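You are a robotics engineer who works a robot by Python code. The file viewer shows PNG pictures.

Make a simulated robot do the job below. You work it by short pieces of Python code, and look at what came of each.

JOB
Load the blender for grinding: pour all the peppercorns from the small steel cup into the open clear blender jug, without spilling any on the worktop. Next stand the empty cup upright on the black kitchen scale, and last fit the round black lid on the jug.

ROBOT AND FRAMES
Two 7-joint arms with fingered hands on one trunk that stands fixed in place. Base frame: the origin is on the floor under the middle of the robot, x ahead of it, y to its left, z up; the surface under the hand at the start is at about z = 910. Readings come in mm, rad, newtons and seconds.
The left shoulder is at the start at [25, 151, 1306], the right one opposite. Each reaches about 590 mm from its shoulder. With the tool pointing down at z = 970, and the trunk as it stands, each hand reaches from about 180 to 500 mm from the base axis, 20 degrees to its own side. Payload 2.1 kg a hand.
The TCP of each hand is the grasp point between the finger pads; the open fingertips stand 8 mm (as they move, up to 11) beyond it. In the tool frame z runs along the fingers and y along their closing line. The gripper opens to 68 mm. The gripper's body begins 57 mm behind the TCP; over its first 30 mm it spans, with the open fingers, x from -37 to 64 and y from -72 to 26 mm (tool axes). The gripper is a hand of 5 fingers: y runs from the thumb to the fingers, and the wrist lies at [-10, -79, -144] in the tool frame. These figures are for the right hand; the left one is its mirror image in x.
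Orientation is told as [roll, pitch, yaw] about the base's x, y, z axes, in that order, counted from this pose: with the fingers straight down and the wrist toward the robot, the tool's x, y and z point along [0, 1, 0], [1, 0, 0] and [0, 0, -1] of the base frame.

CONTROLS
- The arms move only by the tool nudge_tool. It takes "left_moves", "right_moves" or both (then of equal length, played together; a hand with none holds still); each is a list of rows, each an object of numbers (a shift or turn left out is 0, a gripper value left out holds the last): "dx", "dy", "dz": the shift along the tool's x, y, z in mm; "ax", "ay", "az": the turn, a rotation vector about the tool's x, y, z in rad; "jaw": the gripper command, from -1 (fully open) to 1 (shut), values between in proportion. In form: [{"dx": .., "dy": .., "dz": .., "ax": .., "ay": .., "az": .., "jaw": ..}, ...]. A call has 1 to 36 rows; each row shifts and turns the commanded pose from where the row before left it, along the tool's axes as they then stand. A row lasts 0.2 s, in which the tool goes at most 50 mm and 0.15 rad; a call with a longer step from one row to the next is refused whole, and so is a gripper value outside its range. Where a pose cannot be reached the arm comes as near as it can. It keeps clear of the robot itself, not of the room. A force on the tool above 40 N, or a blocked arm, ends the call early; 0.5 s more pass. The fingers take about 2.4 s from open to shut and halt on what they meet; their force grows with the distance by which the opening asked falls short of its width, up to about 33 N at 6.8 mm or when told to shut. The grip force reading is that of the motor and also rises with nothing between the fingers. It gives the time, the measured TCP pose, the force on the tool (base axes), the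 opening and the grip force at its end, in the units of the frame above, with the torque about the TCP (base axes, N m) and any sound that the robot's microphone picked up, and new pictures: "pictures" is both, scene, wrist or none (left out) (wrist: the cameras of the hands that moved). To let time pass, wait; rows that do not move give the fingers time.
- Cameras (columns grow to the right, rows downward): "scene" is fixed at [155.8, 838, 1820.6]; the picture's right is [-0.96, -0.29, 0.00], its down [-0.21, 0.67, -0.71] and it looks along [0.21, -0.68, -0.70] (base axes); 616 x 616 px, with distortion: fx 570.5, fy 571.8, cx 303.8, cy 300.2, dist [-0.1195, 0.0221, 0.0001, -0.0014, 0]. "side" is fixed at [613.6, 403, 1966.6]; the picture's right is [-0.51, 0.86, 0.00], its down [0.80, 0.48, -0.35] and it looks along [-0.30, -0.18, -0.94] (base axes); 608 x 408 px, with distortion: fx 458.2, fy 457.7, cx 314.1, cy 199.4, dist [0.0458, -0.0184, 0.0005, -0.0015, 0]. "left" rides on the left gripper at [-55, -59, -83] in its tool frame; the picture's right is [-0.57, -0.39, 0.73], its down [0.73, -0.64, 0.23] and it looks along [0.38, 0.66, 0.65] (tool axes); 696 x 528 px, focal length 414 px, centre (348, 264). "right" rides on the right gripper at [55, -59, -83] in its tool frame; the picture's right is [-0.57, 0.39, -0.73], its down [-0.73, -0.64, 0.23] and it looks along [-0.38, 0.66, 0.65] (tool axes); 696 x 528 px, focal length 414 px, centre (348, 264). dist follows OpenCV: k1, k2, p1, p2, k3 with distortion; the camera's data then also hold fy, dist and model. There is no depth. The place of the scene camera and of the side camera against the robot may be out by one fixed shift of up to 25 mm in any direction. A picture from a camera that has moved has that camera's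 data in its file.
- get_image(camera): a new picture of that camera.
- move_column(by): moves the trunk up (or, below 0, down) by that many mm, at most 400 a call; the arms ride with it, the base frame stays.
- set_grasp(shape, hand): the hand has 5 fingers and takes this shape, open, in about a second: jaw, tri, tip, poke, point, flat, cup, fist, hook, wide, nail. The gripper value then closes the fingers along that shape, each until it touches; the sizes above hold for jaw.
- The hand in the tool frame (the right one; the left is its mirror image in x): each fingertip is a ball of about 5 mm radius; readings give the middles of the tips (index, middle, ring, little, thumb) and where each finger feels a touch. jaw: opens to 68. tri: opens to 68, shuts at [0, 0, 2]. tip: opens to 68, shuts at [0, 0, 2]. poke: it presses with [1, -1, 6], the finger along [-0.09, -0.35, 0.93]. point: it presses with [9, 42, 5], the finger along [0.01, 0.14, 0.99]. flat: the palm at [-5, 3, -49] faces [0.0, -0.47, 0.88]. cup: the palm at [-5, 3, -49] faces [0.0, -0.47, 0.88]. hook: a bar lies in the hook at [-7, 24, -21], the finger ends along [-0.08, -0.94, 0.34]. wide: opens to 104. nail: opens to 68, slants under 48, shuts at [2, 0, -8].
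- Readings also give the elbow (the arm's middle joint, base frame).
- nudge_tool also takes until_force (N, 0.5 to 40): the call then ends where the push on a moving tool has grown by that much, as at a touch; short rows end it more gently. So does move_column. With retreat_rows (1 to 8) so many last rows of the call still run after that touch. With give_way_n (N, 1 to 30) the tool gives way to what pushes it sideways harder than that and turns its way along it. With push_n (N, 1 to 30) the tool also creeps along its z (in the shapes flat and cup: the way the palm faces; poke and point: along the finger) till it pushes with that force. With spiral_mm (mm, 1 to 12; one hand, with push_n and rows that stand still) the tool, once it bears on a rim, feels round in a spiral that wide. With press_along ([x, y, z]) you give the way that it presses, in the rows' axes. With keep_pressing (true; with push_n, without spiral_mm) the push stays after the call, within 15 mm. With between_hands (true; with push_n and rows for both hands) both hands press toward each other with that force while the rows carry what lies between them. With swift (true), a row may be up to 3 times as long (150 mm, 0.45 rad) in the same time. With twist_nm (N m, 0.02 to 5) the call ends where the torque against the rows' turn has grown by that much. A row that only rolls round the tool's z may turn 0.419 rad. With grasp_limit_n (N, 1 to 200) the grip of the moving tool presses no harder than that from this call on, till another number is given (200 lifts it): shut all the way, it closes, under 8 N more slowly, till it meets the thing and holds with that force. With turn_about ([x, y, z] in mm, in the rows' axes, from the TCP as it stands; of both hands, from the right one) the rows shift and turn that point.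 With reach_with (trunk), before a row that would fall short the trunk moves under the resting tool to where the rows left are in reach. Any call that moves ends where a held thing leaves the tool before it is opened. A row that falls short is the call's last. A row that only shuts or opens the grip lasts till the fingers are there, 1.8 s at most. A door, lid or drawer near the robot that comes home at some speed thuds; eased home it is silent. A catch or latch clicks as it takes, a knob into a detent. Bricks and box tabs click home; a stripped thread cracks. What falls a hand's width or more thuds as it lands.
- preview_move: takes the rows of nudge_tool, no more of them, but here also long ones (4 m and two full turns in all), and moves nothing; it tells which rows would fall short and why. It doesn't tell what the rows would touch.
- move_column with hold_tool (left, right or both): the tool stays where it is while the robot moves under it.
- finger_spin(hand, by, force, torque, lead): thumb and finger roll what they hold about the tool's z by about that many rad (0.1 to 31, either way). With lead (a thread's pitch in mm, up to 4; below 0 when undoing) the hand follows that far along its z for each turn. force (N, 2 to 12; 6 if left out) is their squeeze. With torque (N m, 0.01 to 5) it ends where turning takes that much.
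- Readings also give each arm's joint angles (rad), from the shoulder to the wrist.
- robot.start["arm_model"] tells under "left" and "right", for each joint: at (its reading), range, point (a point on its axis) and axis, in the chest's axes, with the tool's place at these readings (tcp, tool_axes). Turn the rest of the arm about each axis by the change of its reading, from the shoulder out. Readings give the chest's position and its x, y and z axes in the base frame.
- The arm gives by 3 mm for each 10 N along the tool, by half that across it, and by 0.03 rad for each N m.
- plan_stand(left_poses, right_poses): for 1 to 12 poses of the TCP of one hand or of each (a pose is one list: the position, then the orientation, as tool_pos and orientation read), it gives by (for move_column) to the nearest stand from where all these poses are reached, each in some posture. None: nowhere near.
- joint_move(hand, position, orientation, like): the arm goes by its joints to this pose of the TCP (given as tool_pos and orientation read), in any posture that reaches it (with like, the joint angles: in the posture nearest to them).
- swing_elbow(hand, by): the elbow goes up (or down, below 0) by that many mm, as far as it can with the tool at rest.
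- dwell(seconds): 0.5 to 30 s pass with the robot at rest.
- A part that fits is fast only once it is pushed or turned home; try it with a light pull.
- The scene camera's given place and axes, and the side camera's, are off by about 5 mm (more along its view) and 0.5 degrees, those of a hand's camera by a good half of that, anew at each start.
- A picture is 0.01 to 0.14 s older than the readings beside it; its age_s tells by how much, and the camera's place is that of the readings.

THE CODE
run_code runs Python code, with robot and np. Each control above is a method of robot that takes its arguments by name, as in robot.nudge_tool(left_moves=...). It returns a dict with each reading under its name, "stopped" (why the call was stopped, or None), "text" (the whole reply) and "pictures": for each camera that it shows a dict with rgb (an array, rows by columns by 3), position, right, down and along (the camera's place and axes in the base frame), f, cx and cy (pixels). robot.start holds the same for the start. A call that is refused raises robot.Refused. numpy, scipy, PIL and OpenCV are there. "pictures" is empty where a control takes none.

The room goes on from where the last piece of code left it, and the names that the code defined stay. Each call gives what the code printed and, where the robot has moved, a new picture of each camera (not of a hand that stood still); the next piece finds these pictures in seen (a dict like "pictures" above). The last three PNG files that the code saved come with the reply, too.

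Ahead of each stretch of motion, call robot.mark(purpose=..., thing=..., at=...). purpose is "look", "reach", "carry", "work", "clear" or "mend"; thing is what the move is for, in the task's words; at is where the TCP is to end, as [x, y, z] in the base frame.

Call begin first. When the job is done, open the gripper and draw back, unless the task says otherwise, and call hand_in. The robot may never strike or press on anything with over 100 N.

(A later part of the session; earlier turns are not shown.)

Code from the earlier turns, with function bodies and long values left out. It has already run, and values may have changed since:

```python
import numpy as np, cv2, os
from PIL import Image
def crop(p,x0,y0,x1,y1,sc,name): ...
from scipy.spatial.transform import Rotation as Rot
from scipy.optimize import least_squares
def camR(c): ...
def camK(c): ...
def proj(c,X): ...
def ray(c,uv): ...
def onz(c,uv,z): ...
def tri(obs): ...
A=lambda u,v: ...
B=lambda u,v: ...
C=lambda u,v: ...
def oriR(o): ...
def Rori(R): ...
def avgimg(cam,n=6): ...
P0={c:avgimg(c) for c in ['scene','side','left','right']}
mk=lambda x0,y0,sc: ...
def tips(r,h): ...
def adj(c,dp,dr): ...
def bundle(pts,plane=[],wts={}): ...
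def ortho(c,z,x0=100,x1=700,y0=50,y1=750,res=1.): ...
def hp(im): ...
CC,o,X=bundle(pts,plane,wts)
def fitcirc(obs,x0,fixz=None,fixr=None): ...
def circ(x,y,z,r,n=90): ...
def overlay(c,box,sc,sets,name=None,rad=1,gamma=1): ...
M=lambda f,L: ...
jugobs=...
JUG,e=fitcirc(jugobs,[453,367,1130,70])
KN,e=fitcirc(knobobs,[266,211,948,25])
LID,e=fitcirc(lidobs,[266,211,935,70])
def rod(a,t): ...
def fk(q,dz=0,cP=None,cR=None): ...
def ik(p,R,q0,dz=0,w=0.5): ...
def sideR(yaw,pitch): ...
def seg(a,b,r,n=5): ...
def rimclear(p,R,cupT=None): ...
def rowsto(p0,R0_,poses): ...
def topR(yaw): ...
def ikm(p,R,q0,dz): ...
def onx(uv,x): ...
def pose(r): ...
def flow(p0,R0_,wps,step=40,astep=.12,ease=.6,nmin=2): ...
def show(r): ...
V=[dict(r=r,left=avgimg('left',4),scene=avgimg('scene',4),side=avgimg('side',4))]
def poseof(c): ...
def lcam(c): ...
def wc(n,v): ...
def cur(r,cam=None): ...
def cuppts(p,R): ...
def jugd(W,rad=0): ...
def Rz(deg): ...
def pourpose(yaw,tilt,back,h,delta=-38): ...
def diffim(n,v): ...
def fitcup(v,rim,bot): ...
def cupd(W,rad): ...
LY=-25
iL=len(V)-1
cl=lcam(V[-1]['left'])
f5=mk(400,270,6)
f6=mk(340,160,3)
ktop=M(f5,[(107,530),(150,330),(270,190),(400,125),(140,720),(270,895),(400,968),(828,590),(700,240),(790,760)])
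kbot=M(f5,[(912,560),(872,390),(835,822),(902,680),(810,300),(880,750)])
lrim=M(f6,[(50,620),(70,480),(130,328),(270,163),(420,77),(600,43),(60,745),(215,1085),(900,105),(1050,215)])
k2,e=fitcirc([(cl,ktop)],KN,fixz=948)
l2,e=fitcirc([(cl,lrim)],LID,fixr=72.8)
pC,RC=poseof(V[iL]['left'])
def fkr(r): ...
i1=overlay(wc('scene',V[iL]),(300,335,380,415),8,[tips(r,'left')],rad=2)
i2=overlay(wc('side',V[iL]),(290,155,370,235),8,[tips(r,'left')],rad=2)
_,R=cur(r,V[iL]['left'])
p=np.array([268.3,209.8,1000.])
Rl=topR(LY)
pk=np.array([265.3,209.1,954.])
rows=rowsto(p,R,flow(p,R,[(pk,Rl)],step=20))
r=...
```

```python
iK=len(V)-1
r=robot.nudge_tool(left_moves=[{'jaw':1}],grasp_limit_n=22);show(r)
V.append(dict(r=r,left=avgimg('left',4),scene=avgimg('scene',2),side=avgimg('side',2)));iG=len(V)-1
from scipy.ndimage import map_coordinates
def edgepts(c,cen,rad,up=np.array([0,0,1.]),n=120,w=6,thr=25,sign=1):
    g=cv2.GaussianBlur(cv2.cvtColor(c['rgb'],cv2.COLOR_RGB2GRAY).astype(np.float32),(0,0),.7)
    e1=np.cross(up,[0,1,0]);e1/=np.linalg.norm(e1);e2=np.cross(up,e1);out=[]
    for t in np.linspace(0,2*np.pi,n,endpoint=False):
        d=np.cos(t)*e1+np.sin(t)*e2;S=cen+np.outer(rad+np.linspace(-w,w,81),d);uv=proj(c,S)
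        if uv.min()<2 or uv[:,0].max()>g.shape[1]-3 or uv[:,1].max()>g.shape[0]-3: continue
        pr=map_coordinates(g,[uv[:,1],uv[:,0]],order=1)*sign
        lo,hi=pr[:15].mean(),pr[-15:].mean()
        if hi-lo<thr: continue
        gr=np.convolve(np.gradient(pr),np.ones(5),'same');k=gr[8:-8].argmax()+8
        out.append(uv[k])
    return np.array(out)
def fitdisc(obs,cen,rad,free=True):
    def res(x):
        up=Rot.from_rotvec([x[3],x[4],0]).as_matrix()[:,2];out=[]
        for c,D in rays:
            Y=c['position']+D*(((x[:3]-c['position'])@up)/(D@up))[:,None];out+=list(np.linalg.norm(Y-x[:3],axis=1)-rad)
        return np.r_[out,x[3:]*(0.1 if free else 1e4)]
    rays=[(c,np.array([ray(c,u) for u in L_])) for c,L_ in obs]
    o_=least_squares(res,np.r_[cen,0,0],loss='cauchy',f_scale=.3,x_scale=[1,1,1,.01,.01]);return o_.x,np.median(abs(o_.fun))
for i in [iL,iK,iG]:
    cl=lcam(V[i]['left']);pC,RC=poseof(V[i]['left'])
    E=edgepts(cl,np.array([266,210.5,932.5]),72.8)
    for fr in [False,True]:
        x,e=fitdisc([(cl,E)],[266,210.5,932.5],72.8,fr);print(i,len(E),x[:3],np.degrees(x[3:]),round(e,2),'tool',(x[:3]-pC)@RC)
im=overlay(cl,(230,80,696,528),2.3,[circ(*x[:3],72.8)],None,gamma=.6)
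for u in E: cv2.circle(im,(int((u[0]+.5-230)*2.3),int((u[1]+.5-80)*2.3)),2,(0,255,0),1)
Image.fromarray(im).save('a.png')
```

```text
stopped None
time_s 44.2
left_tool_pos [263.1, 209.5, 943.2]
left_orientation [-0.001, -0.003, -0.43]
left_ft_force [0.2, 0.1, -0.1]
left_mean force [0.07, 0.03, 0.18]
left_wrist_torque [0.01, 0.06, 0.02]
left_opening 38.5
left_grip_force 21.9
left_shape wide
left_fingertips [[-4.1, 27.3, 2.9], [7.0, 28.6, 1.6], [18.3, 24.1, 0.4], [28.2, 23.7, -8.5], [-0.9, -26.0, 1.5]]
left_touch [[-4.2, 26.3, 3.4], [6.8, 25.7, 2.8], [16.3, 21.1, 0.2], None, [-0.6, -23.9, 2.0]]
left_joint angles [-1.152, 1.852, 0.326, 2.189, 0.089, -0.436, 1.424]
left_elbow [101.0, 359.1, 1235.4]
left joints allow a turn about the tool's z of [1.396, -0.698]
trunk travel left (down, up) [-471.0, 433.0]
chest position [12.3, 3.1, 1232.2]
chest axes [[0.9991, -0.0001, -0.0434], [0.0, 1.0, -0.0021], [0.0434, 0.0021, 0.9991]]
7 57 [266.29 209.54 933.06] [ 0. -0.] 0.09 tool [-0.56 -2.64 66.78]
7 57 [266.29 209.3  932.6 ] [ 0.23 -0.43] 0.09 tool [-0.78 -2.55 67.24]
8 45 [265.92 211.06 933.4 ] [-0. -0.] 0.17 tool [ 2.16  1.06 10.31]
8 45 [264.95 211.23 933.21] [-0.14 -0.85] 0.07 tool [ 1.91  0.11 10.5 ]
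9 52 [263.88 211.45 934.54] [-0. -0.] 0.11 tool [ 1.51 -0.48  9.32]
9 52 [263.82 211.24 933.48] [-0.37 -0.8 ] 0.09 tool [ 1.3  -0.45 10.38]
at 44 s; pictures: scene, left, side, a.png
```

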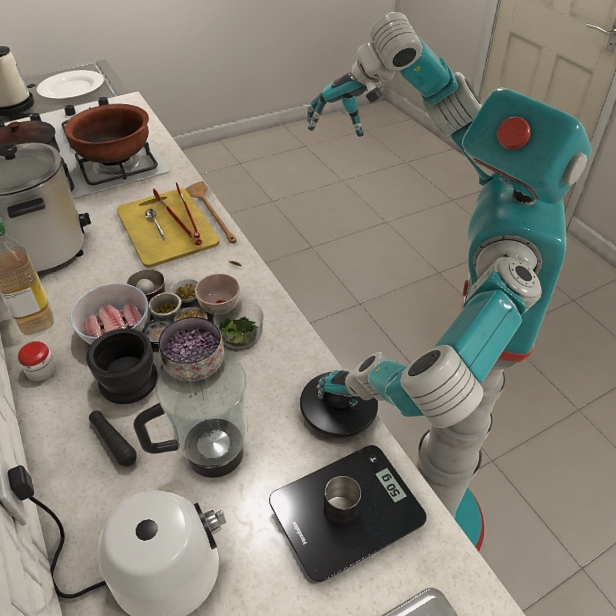

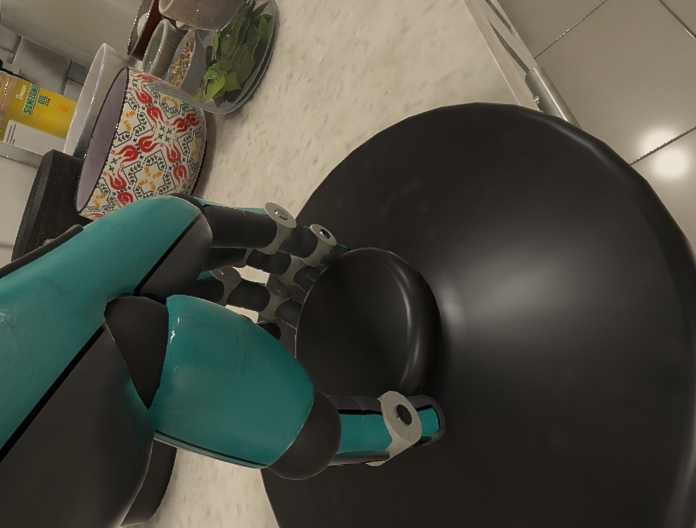

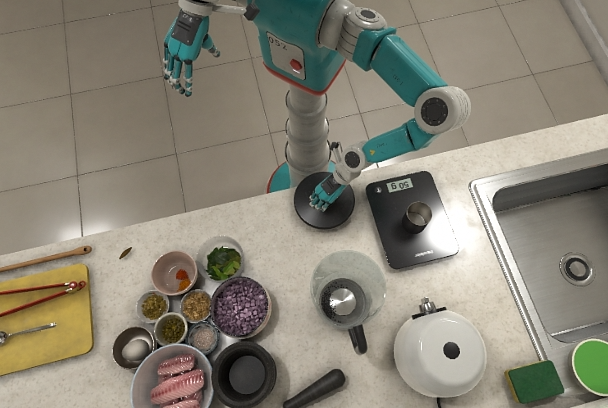

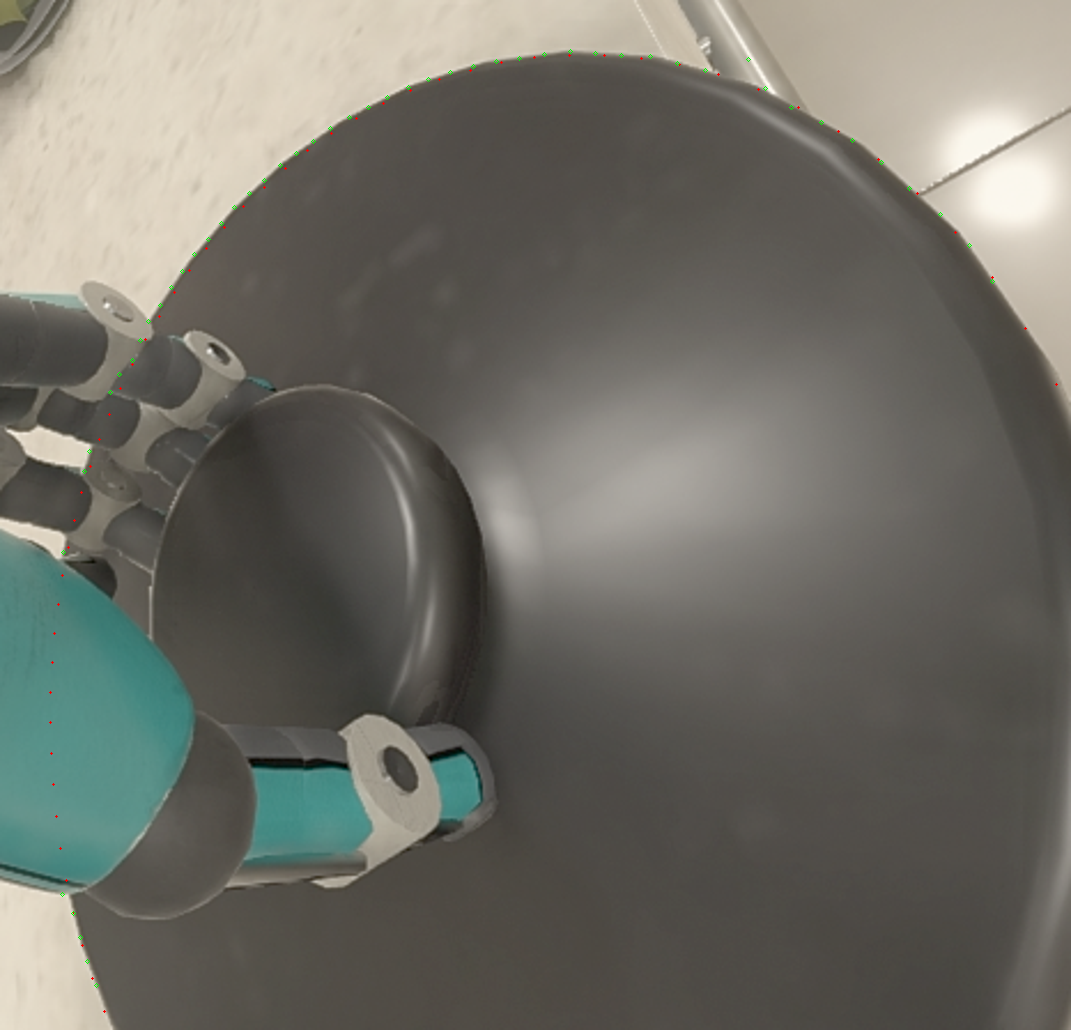

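```python
p,R=cur(r,V[iG]['left']);Rlid=R.copy();lidT=np.array([1.5,0,10.3]);zlid0=p[2]
Rf=Rz(40)@Rlid;hov=np.array([452.7,367.2,1163.]);hov[:2]-=(Rf@lidT)[:2]
wp=[(p+[2,1,22],R),(np.array([296,228,1070.]),Rz(5)@R),(np.array([330,254,1165.]),Rz(14)@R),(np.array([395,315,1178.]),Rz(28)@R),(hov,Rf)]
lift=flow(p,R,wp,step=30,ease=.8)
def lidpts(p,R): return p+np.vstack([circ(1.5,0,8,73,60),circ(1.5,0,15,73,60),circ(1.5,0,34,67,60)])@R.T
print([(tuple(pp.round()),round(jugd(lidpts(pp,RR)).min())) for pp,RR in lift])
rows=rowsto(p,R,lift)
pv=robot.preview_move(left_moves=rows+[{'dz':20},{'dz':22}])['text'];print(pv)
if pv.startswith('every'):
    robot.mark(purpose='carry',thing='round black lid to the blender jug',at=list(map(float,hov)))
    r=robot.nudge_tool(left_moves=rows);show(r)
    V.append(dict(r=r,left=avgimg('left',4),scene=avgimg('scene',6),side=avgimg('side',6)));iH=len(V)-1
    print(poseof(V[-1]['left'])[0],hov)
    overlay(V[-1]['scene'],(135,310,265,440),8,[],'a.png',gamma=.8);overlay(V[-1]['side'],(295,225,405,345),8,[],'b.png',gamma=.8)
```

```text
[((np.float64(264.0), np.float64(210.0), np.float64(949.0)), 101), ((np.float64(265.0), np.float64(211.0), np.float64(961.0)), 100), ((np.float64(268.0), np.float64(212.0), np.float64(978.0)), 97), ((np.float64(273.0), np.float64(215.0), np.float64(1001.0)), 91), ((np.float64(282.0), np.float64(219.0), np.float64(1028.0)), 82), ((np.float64(291.0), np.float64(225.0), np.float64(1055.0)), 71), ((np.float64(300.0), np.float64(230.0), np.float64(1082.0)), 61), ((np.float64(307.0), np.float64(235.0), np.float64(1110.0)), 52), ((np.float64(314.0), np.float64(241.0), np.float64(1138.0)), 43), ((np.float64(326.0), np.float64(251.0), np.float64(1162.0)), 35), ((np.float64(347.0), np.float64(269.0), np.float64(1171.0)),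 19), ((np.float64(368.0), np.float64(289.0), np.float64(1176.0)), 22), ((np.float64(389.0), np.float64(309.0), np.float64(1178.0)), 24), ((np.float64(410.0), np.float64(329.0), np.float64(1177.0)), 23), ((np.float64(428.0), np.float64(344.0), np.float64(1173.0)), 19), ((np.float64(440.0), np.float64(355.0), np.float64(1168.0)), 14), ((np.float64(449.0), np.float64(362.0), np.float64(1165.0)), 11), ((np.float64(453.0), np.float64(366.0), np.float64(1163.0)), 9)]
every row is in reach
left fingertips at the last pose, as now bent (base frame): [[481.0, 368.0, 1116.0], [478.0, 379.0, 1117.0], [471.0, 389.0, 1119.0], [468.0, 398.0, 1127.0], [428.0, 357.0, 1117.0]]
stopped None
time_s 48.6
left_tool_pos [454.8, 365.2, 1161.8]
left_orientation [-0.004, 0.002, 0.263]
left_ft_force [-0.6, 0.5, -1.1]
left_wrist_torque [0.02, -0.04, 0.01]
left_opening 36.3
left_grip_force 22.1
left_shape wide
left_fingertips [[-4.8, 26.4, 3.1], [7.0, 28.6, 1.6], [18.0, 22.6, 0.4], [28.2, 23.7, -8.5], [-0.9, -26.0, 1.5]]
left_touch [[-3.9, 25.7, 3.3], [7.2, 26.5, 3.0], [17.6, 20.9, -0.5], None, [-0.6, -24.5, 1.9]]
left_joint angles [-0.826, 2.559, 0.012, 0.862, -0.283, 0.702, 2.981]
left_elbow [182.6, 272.3, 1330.2]
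left joints allow a turn about the tool's z of [0.349, 0.0]
trunk travel left (down, up) [-471.0, 433.0]
chest position [15.7, 2.4, 1231.4]
chest axes [[0.999, -0.0001, -0.0447], [0.0, 1.0, -0.0021], [0.0447, 0.0021, 0.999]]
[ 455.23  366.05 1163.08] [ 453.06  365.76 1163.  ]
at 49 s; pictures: scene, left, side, a.png, b.png
```

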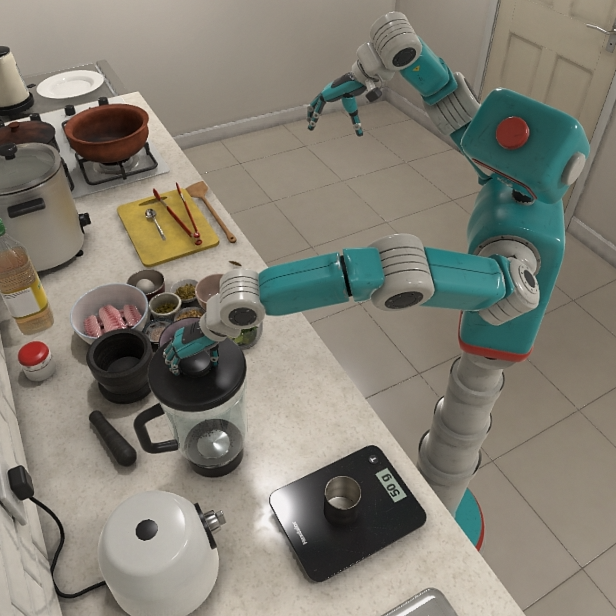

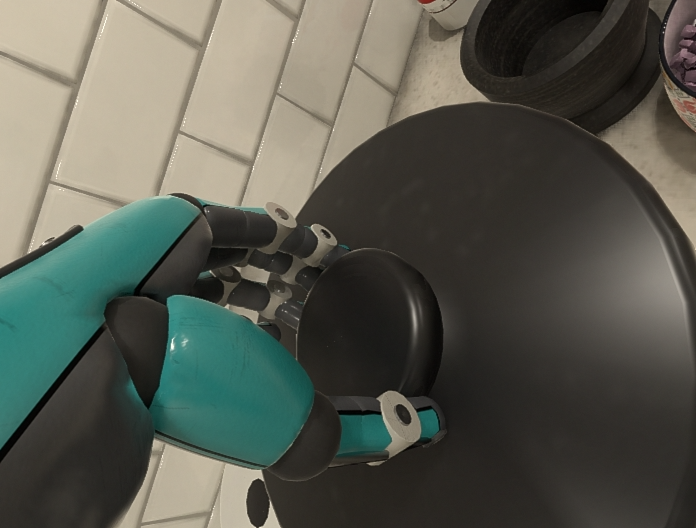

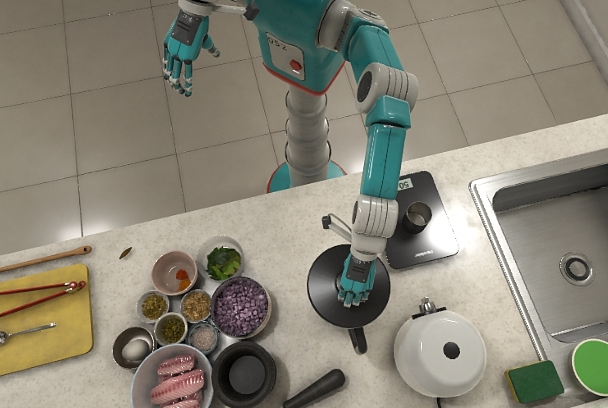

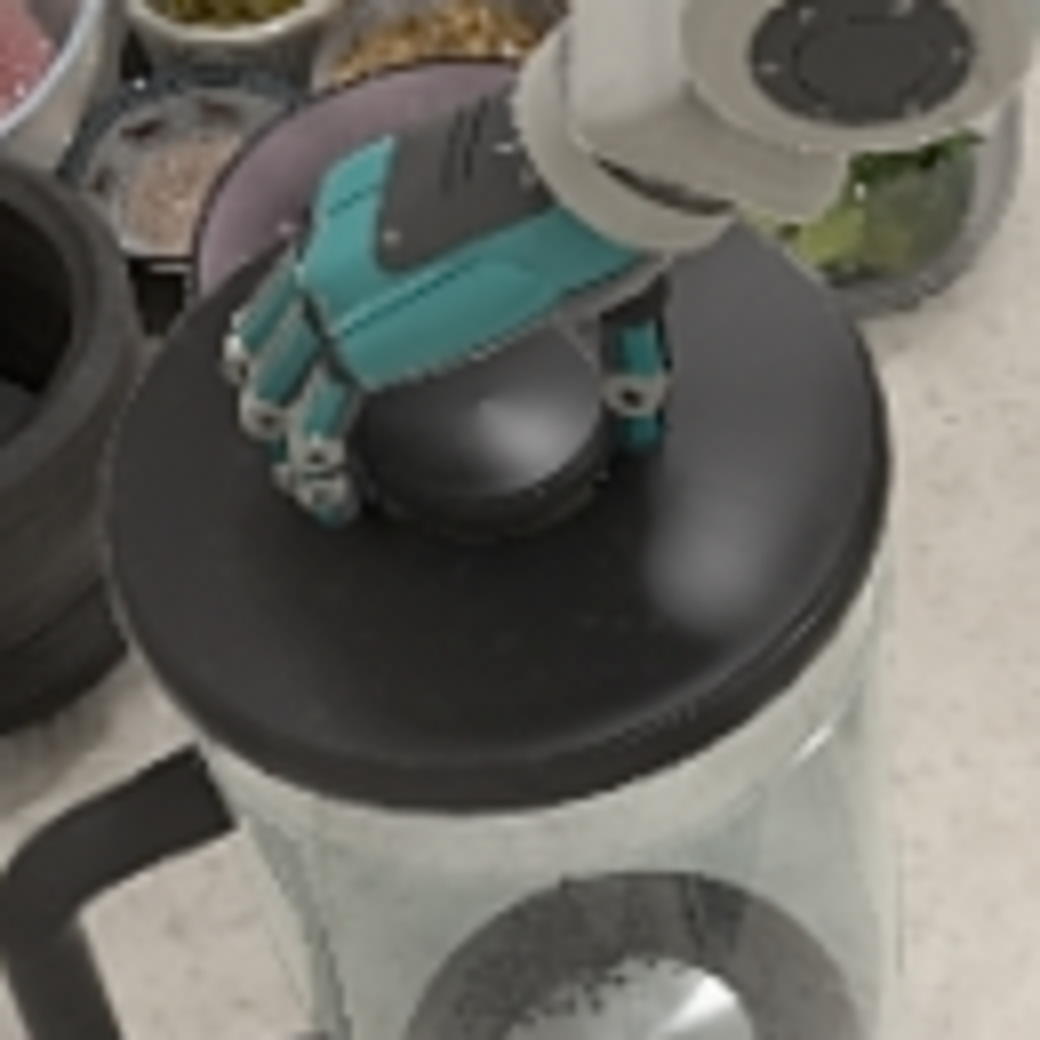

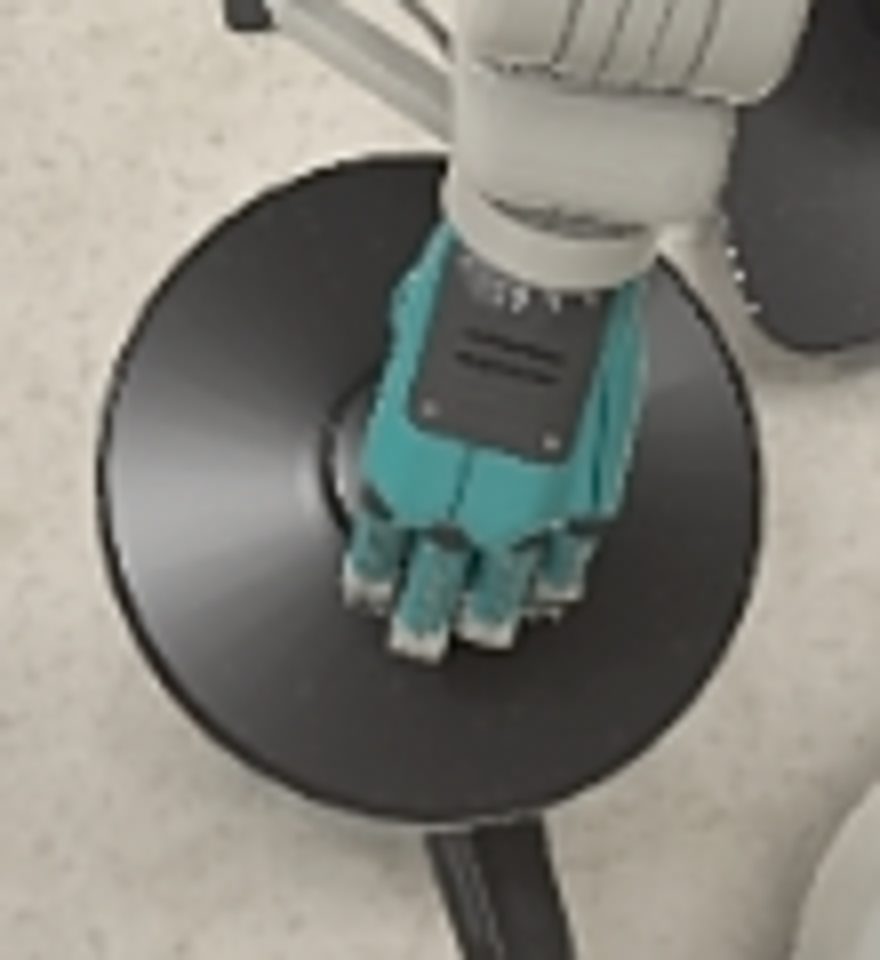

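```python
def lidfix(v,cen):
    obs=[(wc(n,v),edgepts(wc(n,v),np.array(cen,float),73.5,w=7,thr=30)) for n in ['scene','side']]
    rays=[(c,np.array([ray(c,u) for u in L_])) for c,L_ in obs]
    def res(x):  # silhouette of a rounded disc: two circles +-hh
        out=[]
        for c,D in rays:
            d=[np.linalg.norm((c['position']+D*((x[2]+h-c['position'][2])/D[:,2])[:,None])[:,:2]-x[:2],axis=1) for h in (-x[4],0,x[4])]
            out+=list(np.min(d,0)-x[3])
        return np.r_[out,(x[4]-2.5)*.3]
    o_=least_squares(res,np.r_[cen,72.8,2.5],loss='cauchy',f_scale=.4);return o_.x,np.median(abs(o_.fun)),[len(x[1]) for x in obs]
print('table',lidfix(P0,[266,211,932]));print('grasped',lidfix(V[iG],[265,211,932]));lh=lidfix(V[iH],[455,367,1152]);print('hover',lh)
cl=lcam(V[iH]['left']);pC,RC=poseof(V[iH]['left'])
E=edgepts(cl,pC+RC@lidT,72.8);x,e=fitdisc([(cl,E)],pC+RC@lidT,72.8);print('hand',x[:3],np.degrees(x[3:]),(x[:3]-pC)@RC)
# jug from the averaged unoccluded pictures
JV={n:dict(rgb=np.mean([v[n]['rgb'] for v in [P0,V[0],V[1]]],0).astype(np.uint8)) for n in ['scene','side']}
Eb={n:edgepts(wc(n,JV),np.array([453,367,935.]),51,w=6,thr=25) for n in JV}
Er={n:edgepts(wc(n,JV),JUG[:3],70,w=4.5,thr=7) for n in JV}
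ims=[]
for n,box in [('scene',(140,330,260,480)),('side',(290,220,410,370))]:
    im=overlay(wc(n,JV),box,6,[circ(*JUG)],None)
    im=np.clip((im.astype(float)-90)*2,0,255).astype(np.uint8)
    for u in Er[n]: cv2.circle(im,(int((u[0]+.5-box[0])*6),int((u[1]+.5-box[1])*6)),1,(0,0,255),-1)
    ims.append(im)
    print(n,[(int(np.degrees(np.arctan2(*(onz(CC[n],u,JUG[2])[:2]-JUG[:2])[::-1]))),round(float(np.linalg.norm(onz(CC[n],u,JUG[2])[:2]-JUG[:2])),1)) for u in Er[n][::2]])
Image.fromarray(np.hstack(ims)).save('a.png')
```

```text
table (array([266.45, 211.77, 930.52,  73.04,   3.3 ]), np.float64(0.2411407055590331), [91, 97])
grasped (array([265.59, 211.23, 930.29,  73.05,   3.02]), np.float64(0.2836292913413132), [73, 95])
hover (array([ 454.26,  367.48, 1148.59,   73.07,    4.22]), np.float64(0.24160001806934872), [65, 102])
hand [ 449.65  367.   1156.4 ] [-1.98 -0.72] [ 2.39 -5.13  6.68]
scene [(-179, 70.7), (-173, 69.9), (-167, 70.7), (-161, 69.9), (-155, 69.2), (-149, 69.1), (-143, 69.9), (-137, 68.9), (-131, 68.9), (-125, 68.2), (-93, 70.5), (-72, 70.5), (-54, 71.4), (-42, 69.6), (174, 72.5)]
side [(-179, 70.2), (-173, 69.3), (-167, 68.5), (-161, 69.7), (-155, 69.2), (-149, 68.8), (-143, 69.0), (-137, 69.3), (-131, 67.9), (-125, 68.4), (-119, 69.1), (-113, 70.5), (-107, 69.7), (-101, 69.3), (-95, 66.5), (-89, 66.4), (-83, 66.4), (-78, 66.9), (-72, 67.9), (-66, 69.2), (-60, 69.8), (-54, 70.0), (-48, 69.2), (-42, 69.1), (-36, 69.9), (-30, 69.4), (-24, 69.9), (-18, 71.8), (-12, 66.7), (-6, 67.7), (0, 68.6), (5, 67.3), (11, 69.3), (17, 66.4), (23, 66.4), (54, 70.1), (60, 70.0), (66, 69.8), (72, 67.5), (78, 68.2), (84, 69.9), (114, 68.9), (120, 68.8), (126, 70.6), (132, 70.1), (138, 69.3), (144, 68.4), (150, 68.2), (156, 69.3), (162, 69.0), (168, 69.0), (174, 69.2)]
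at 49 s; pictures: a.png
```

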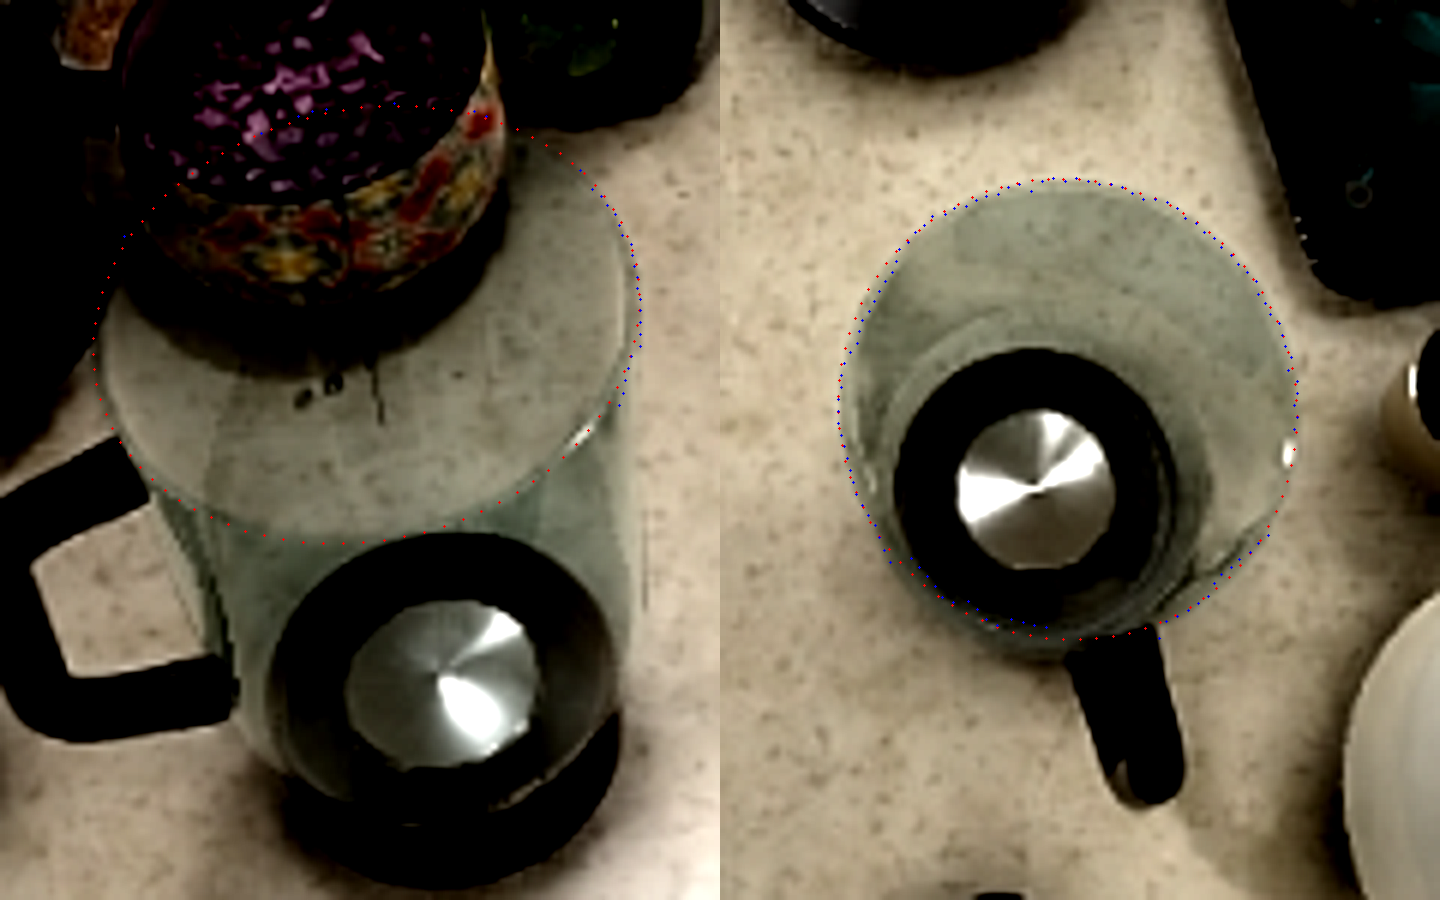

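```python
ims=[]
for i in [iG,iH]:
    cl=lcam(V[i]['left']);pC,RC=poseof(V[i]['left'])
    E=edgepts(cl,pC+RC@np.array([1.5,-.7,9.3]),72.8,w=2.5,thr=35,n=240)
    E=E[~((E[:,0]<296)&(E[:,1]>200)&(E[:,1]<480))]
    for fr in [False,True]:
        x,e=fitdisc([(cl,E)],pC+RC@lidT,72.8,fr);print(i,len(E),x[:3],np.degrees(x[3:]),round(e,2),(x[:3]-pC)@RC,np.degrees(Rori(RC)))
    ims.append(cv2.cvtColor((255*(cl['rgb']/255)**.6).astype(np.uint8),cv2.COLOR_RGB2GRAY))
Image.fromarray(np.dstack([ims[0],ims[1],ims[1]])[80:,230:]).resize((1165,1120),Image.BICUBIC).save('a.png')
def sel(n,f):
    return [u for u in Er[n] if f(np.degrees(np.arctan2(*(onz(CC[n],u,JUG[2])[:2]-JUG[:2])[::-1])))]
obs=[(CC['side'],sel('side',lambda a:a>110 or a<-100 or -70<a<-45 or 50<a<70)),(CC['scene'],sel('scene',lambda a:-175<a<-120)+jugobs[0][1])]
print(fitcirc(obs,JUG))
hub=[(wc(n,JV),edgepts(wc(n,JV),np.array([453.5,367,939.]),30,w=5,thr=20,sign=-1)) for n in JV]
print('hub',fitcirc(hub,[453,367,939,30]),[len(h[1]) for h in hub])
p,R=cur(r,V[iH]['left'])
for y in [0,-6]: print(robot.preview_move(left_moves=rowsto(p,R,[(p+[-1.5,0,-8],Rz(y)@R),(p+[-1.5,0,-20],Rz(y)@R),(p+[-1.5,0,-45],Rz(y)@R),(p+[-1.5,0,10],Rz(y)@R)]))['text'])
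```

```text
9 85 [264.79 210.82 933.64] [-0. -0.] 0.19 [ 1.32  0.61 10.22] [ -0.15  -0.21 -24.74]
9 85 [264.02 211.04 933.41] [-0.21 -0.78] 0.09 [ 1.2  -0.19 10.45] [ -0.15  -0.21 -24.74]
10 60 [ 453.97  366.96 1153.96] [-0. -0.] 0.05 [ 1.24 -0.96  9.12] [-0.23  0.09 15.03]
10 60 [ 454.3   366.91 1152.89] [ 0.04 -0.66] 0.05 [ 1.11 -0.65 10.19] [-0.23  0.09 15.03]
(array([ 452.28,  367.47, 1116.29,   69.46]), np.float64(0.8549428764993234))
hub (array([452.84, 367.79, 940.19,  28.62]), np.float64(0.7311733319175087)) [120, 120]
every row is in reach
left fingertips at the last pose, as now bent (base frame): [[479.0, 367.0, 1168.0], [477.0, 379.0, 1169.0], [469.0, 388.0, 1171.0], [466.0, 398.0, 1179.0], [427.0, 357.0, 1169.0]]
every row is in reach
left fingertips at the last pose, as now bent (base frame): [[479.0, 364.0, 1168.0], [478.0, 376.0, 1169.0], [471.0, 386.0, 1171.0], [470.0, 396.0, 1179.0], [426.0, 360.0, 1169.0]]
at 49 s; pictures: scene, side, a.png
```

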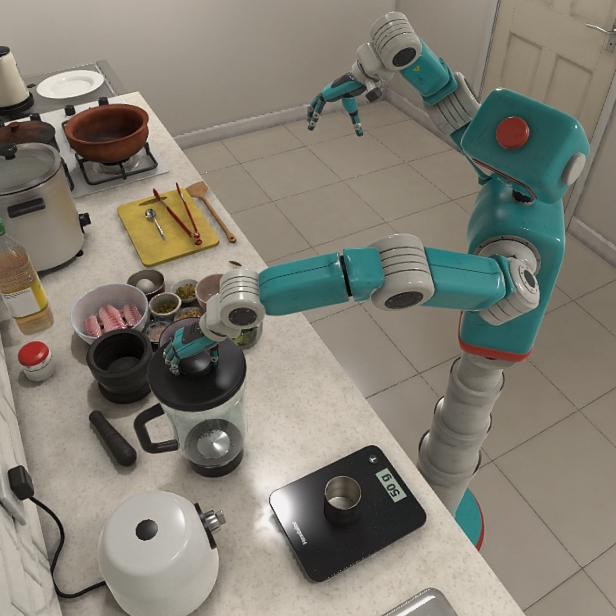

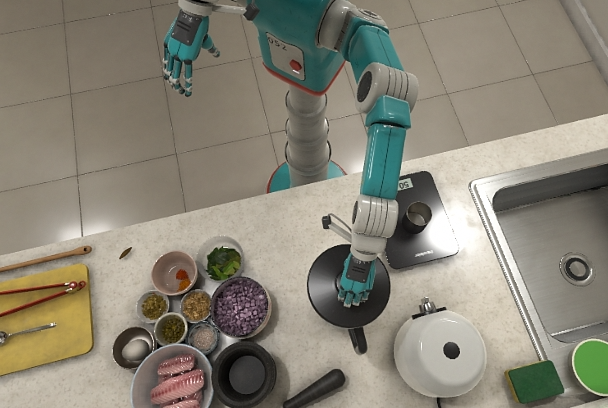

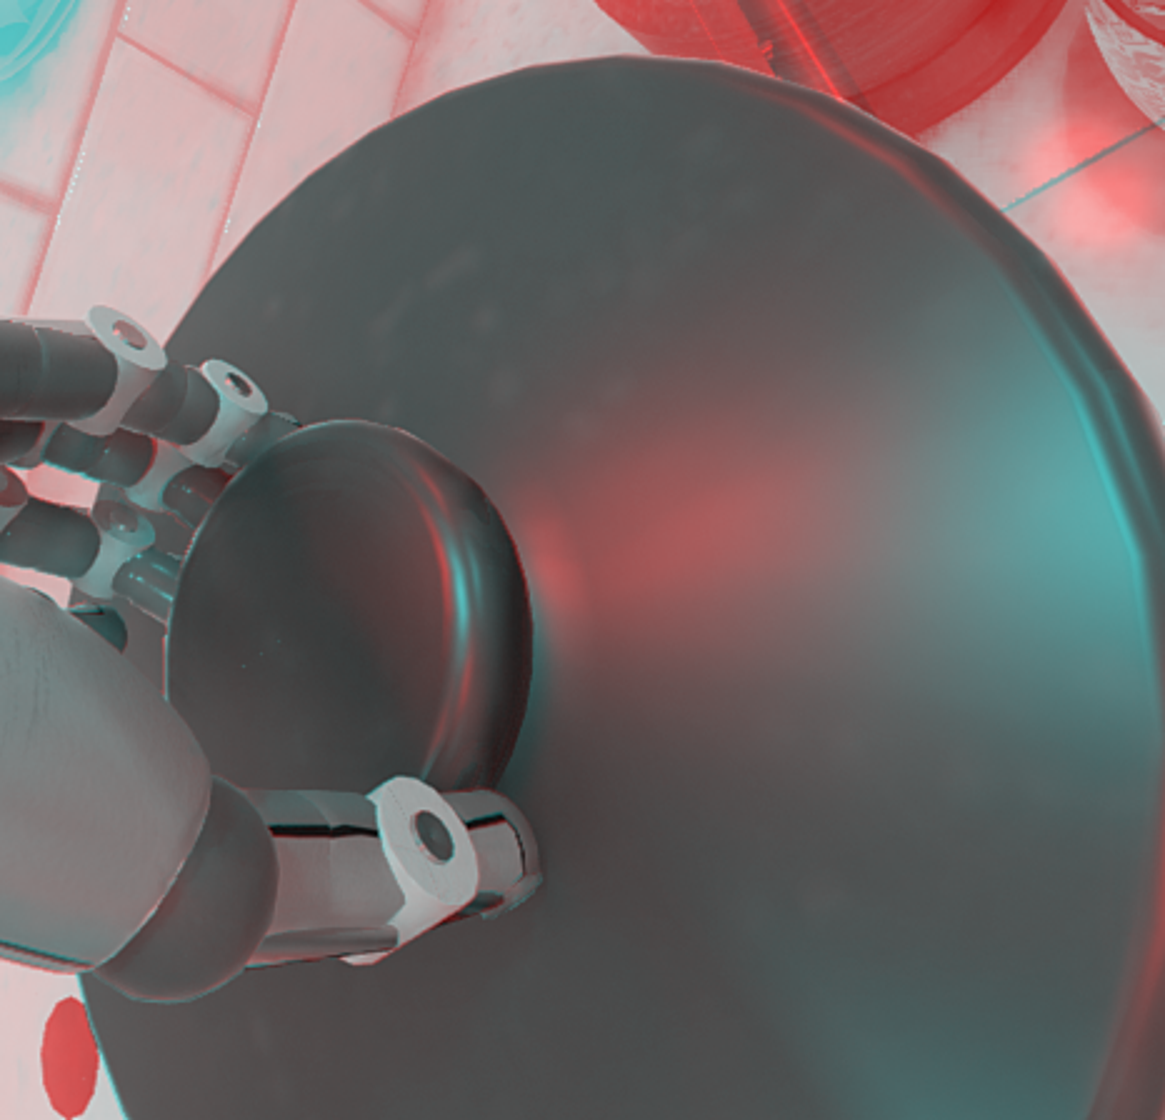

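```python
robot.mark(purpose='work',thing='fit the round black lid on the jug',at=[453.3,366,1134])
sh=np.array([-1.7,.1,0])
ps=[(p+sh*.5+[0,0,-3],Rz(-2)@R),(p+sh+[0,0,-6],Rz(-4)@R)]+[(p+sh+[0,0,-6-2*k],Rz(-4)@R) for k in range(1,15)]
r=robot.nudge_tool(left_moves=rowsto(p,R,ps),until_force=4);show(r)
V.append(dict(r=r,left=avgimg('left',3),scene=avgimg('scene',5),side=avgimg('side',5)))
pC,RC=poseof(V[-1]['left']);print(pC,lidfix(V[-1],[452.6,367.5,pC[2]-14.4]))
overlay(V[-1]['scene'],(135,310,265,480),6,[],'a.png',gamma=.8);
```

```text
stopped stopped in row 14 (left hand): the force on the tool changed by as much as was asked; the commanded pose now lies on the row's line, as far along as the tool got
time_s 52.0
left_tool_pos [453.6, 366.0, 1135.1]
left_orientation [-0.006, 0.001, 0.198]
left_ft_force [0.5, 0.1, 1.4]
left_wrist_torque [0.04, -0.02, -0.06]
left_opening 36.3
left_grip_force 22.2
left_shape wide
left_fingertips [[-4.0, 27.5, 3.0], [7.0, 28.6, 1.6], [18.0, 22.6, 0.4], [28.2, 23.7, -8.5], [-0.9, -28.0, 1.9]]
left_touch [[-4.7, 26.0, 3.5], [7.1, 25.0, 2.9], [16.8, 20.6, -0.3], None, [0.1, -25.0, 1.6]]
left_joint angles [-0.876, 2.51, 0.058, 0.895, -0.272, 0.635, 2.885]
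left_elbow [182.8, 282.0, 1317.7]
left joints allow a turn about the tool's z of [0.349, 0.0]
trunk travel left (down, up) [-471.0, 433.0]
chest position [15.3, 2.2, 1231.4]
chest axes [[0.999, -0.0001, -0.0443], [0.0001, 1.0, -0.002], [0.0443, 0.002, 0.999]]
stopped in row 14 (left hand) the force on the tool changed by as much as was asked; the commanded pose now lies on the row's line, as far along as the tool got
[ 454.94  365.4  1135.13] (array([ 453.26,  368.04, 1122.35,   73.19,    3.69]), np.float64(0.2412961710369288), [75, 106])
at 52 s; pictures: scene, left, side, a.png
```

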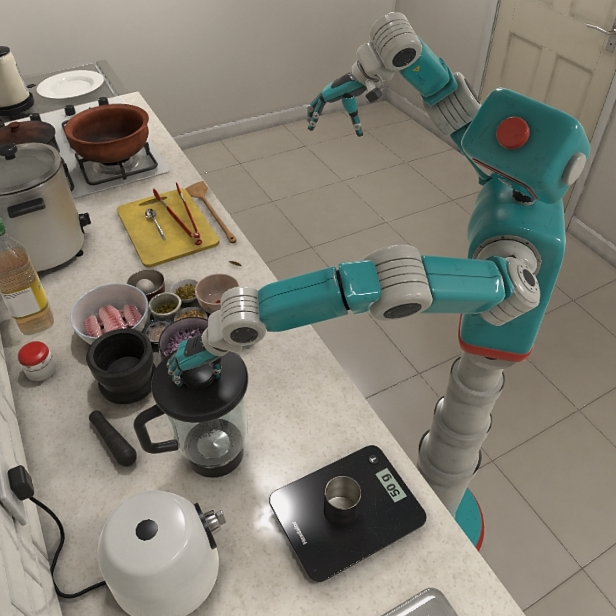

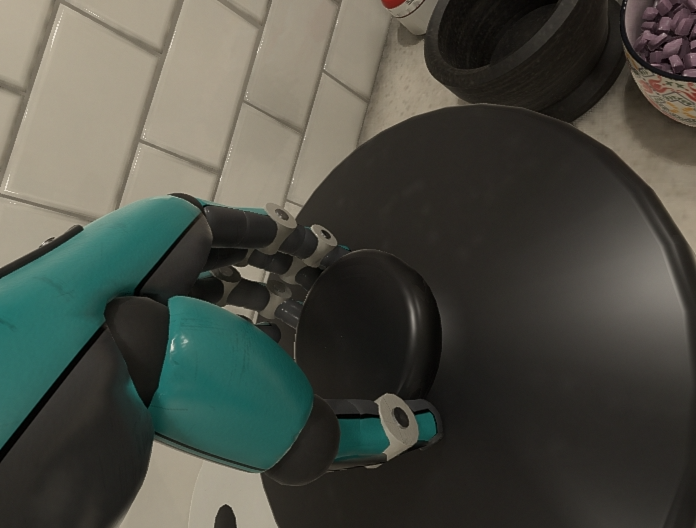

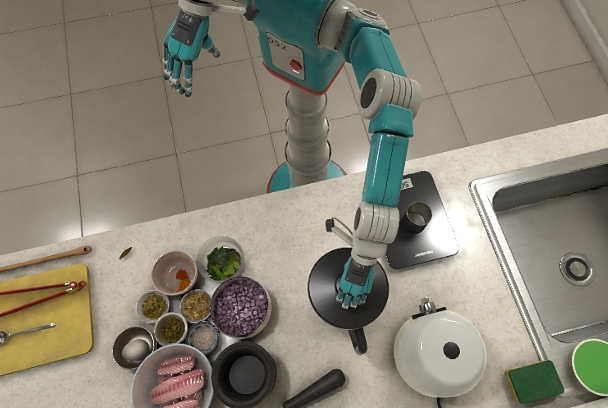

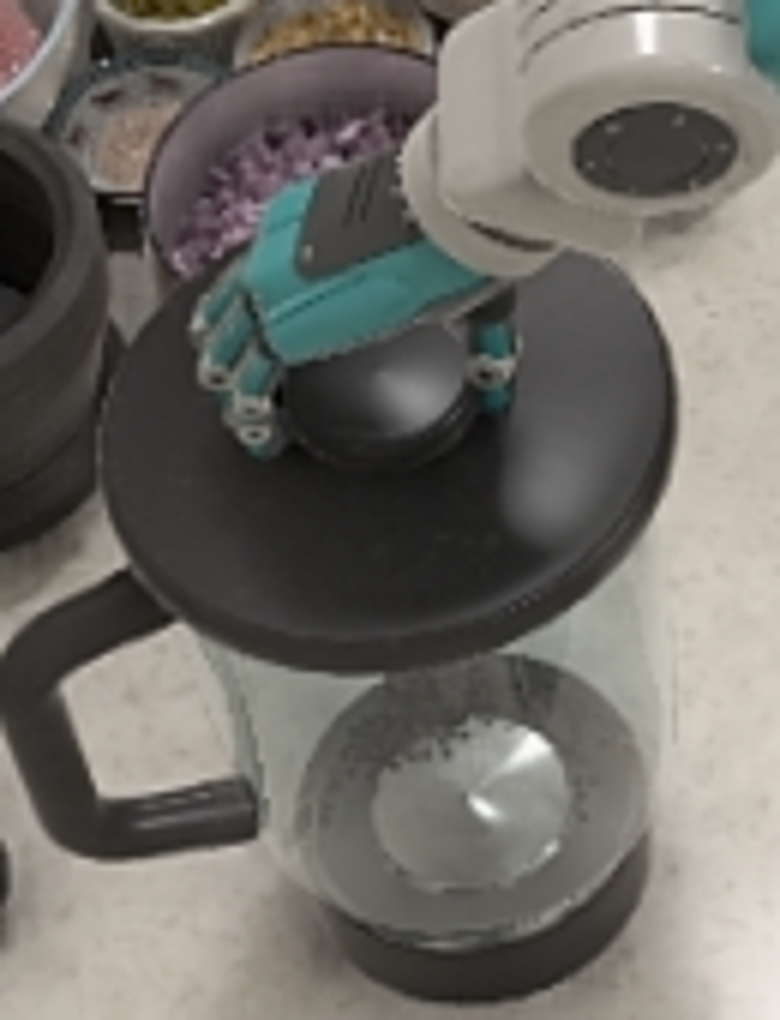

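```python
iS=len(V)-1
r=robot.nudge_tool(left_moves=[{'dz':0}]*8,push_n=25);print(r['text'])
V.append(dict(r=r,left=avgimg('left',3),scene=avgimg('scene',5),side=avgimg('side',5)))
pC,RC=poseof(V[-1]['left']);print(pC,lidfix(V[-1],[452.6,367.5,1121]))
def lidinhand(v):
    cl=lcam(v['left']);pC,RC=poseof(v['left'])
    E=edgepts(cl,pC+RC@np.array([1.5,-.7,9.]),72.8,w=3.5,thr=35,n=240)
    E=E[~((E[:,0]<296)&(E[:,1]>200)&(E[:,1]<480))]
    x,e=fitdisc([(cl,E)],pC+RC@lidT,72.8,True);print(len(E),x[:3],np.degrees(x[3:]),round(e,2),(x[:3]-pC)@RC,np.degrees(Rori(RC)))
lidinhand(V[iS]);lidinhand(V[-1])
```

```text
time_s: 53.7
left_tool_pos: [451.9, 365.2, 1134.1]
left_orientation: [-0.001, -0.01, 0.195]
left_ft_force: [1.1, 2.4, 23.0]
left_mean force: [1.69, 2.46, 20.27]
left_wrist_torque: [0.03, 0.01, 0.02]
left_opening: 36.7
left_grip_force: 22.5
left_shape: wide
left_fingertips: [[-3.2, 27.8, 2.9], [7.0, 29.0, 2.6], [18.5, 24.2, 0.0], [28.2, 23.7, -8.5], [0.7, -25.8, 1.9]]
left_touch: [[-5.1, 28.1, 3.6], [6.8, 26.6, 4.2], [17.5, 22.2, -0.5], -, [-0.1, -25.7, 2.9]]
left_joint angles: [-0.902, 2.512, 0.07, 0.873, -0.265, 0.628, 2.873]
left_elbow: [188.8, 277.8, 1316.4]
right_tool_pos: [336.5, 32.0, 1387.4]
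right_orientation: [0.0, 0.004, 0.001]
right_ft_force: [-0.1, 0.2, 0.3]
right_mean force: [-0.06, 0.14, -0.2]
right_wrist_torque: [0.02, 0.02, -0.01]
right_opening: 67.7
right_grip_force: 0.1
right_shape: jaw
right_fingertips: [[4.3, 37.4, 1.9], [-7.4, 38.7, 3.5], [-18.2, 39.0, -0.3], [-27.6, 37.0, -11.8], [-0.3, -38.7, 1.2]]
right_joint angles: [2.471, -0.124, -1.391, 0.648, -1.559, 1.834, -2.349]
right_elbow: [166.0, -97.7, 1397.1]
left joints allow a turn about the tool's z of: [0.349, 0.0]
trunk travel left (down, up): [-471.0, 433.0]
chest position: [9.4, -0.5, 1232.8]
chest axes: [[0.9992, 0.0001, -0.0409], [-0.0001, 1.0, -0.0001], [0.0409, 0.0001, 0.9992]]
[ 453.07  363.84 1135.41] (array([ 452.89,  367.64, 1122.21,   73.23,    3.45]), np.float64(0.2531946793016715), [73, 104])
63 [ 453.96  366.73 1124.71] [ 0.17 -0.95] 0.07 [ 1.56 -0.72 10.4 ] [-0.38 -0.09 11.32]
65 [ 452.61  365.94 1125.76] [ 0.21 -0.95] 0.08 [ 2.15 -0.16  9.65] [ 0.01 -0.68 11.23]
at 54 s; pictures: scene, side
```

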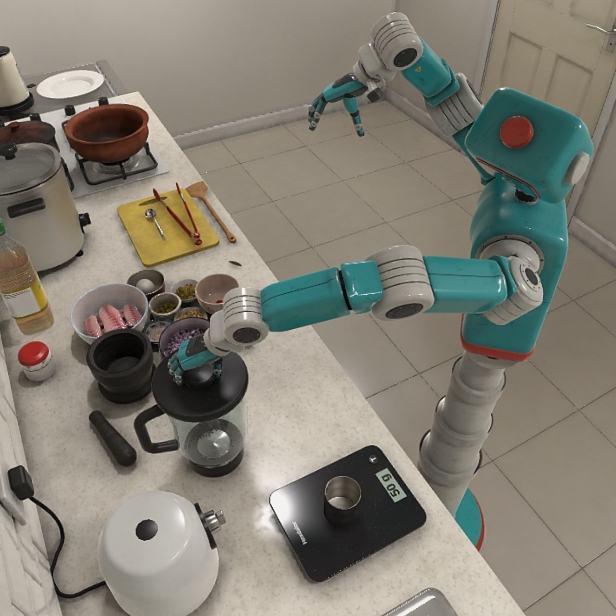

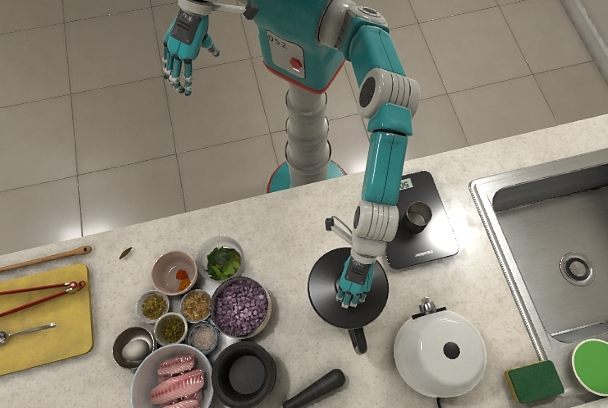

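```python
iP=len(V)-1
robot.mark(purpose='work',thing='check the lid on the jug with a light pull',at=[453.3,366,1137])
r=robot.nudge_tool(left_moves=[{'dz':-2}]*3+[{'dz':0}]*2)
print({k:r[k] for k in r if k in('stopped','left_tool_pos','left_ft_force','left_mean force','chest position') or 'sound' in k or 'hear' in k})
V.append(dict(r=r,left=avgimg('left',2),scene=avgimg('scene',4),side=avgimg('side',4)))
print(poseof(V[-1]['left'])[0],lidfix(V[-1],[452.6,367.5,1122]))
```

```text
{'stopped': None, 'left_tool_pos': [453.2, 365.0, 1134.5], 'left_ft_force': [0.2, 0.0, 11.0], 'left_mean force': [-0.87, -0.09, 11.79], 'chest position': [12.6, 0.6, 1231.4]}
[ 453.81  365.27 1134.45] (array([ 453.33,  367.6 , 1122.15,   73.2 ,    3.56]), np.float64(0.18637257131713625), [71, 103])
at 55 s; pictures: scene, side
```

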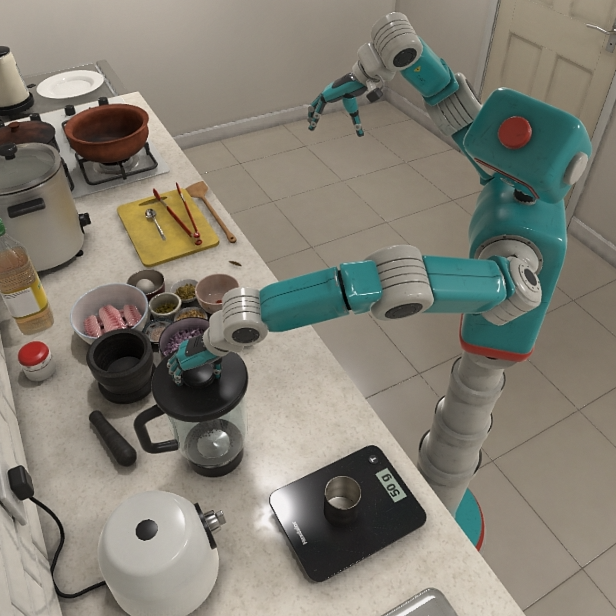

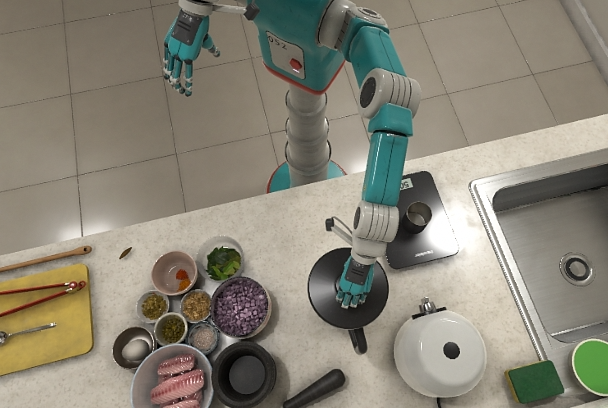

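```python
r=robot.nudge_tool(left_moves=[{'dz':-2}]*4+[{'dz':0}]*4)
print({k:r[k] for k in r if k in('stopped','left_tool_pos','left_ft_force','left_mean force','chest position') or 'sound' in k or 'hear' in k})
V.append(dict(r=r,left=avgimg('left',2),scene=avgimg('scene',4),side=avgimg('side',4)))
print(poseof(V[-1]['left'])[0],lidfix(V[-1],[452.6,367.5,1122]));lidinhand(V[-1])
def dif(a,b,box,sc,name):
    a=a['rgb'].astype(float).mean(2);b=b['rgb'].astype(float).mean(2);a*=np.median(b/(a+.1))
    d=np.clip(128+3*(a-b),0,255).astype(np.uint8);crop(d,*box,sc,name)
dif(V[-1]['scene'],V[-2]['scene'],(125,310,275,490),5,'a.png')
```

```text
{'stopped': None, 'left_tool_pos': [451.9, 364.9, 1136.9], 'left_ft_force': [-0.6, -0.1, -0.5], 'left_mean force': [-0.21, 0.06, -0.78], 'chest position': [14.4, 2.7, 1232.0]}
[ 453.46  364.38 1139.57] (array([ 451.92,  367.76, 1125.1 ,   73.2 ,    3.94]), np.float64(0.2468863592056607), [72, 106])
64 [ 452.41  365.58 1129.56] [-0.61 -0.72] 0.05 [ 1.39 -0.82 10.01] [-0.02 -0.09 11.06]
at 57 s; pictures: scene, left, side, a.png
```

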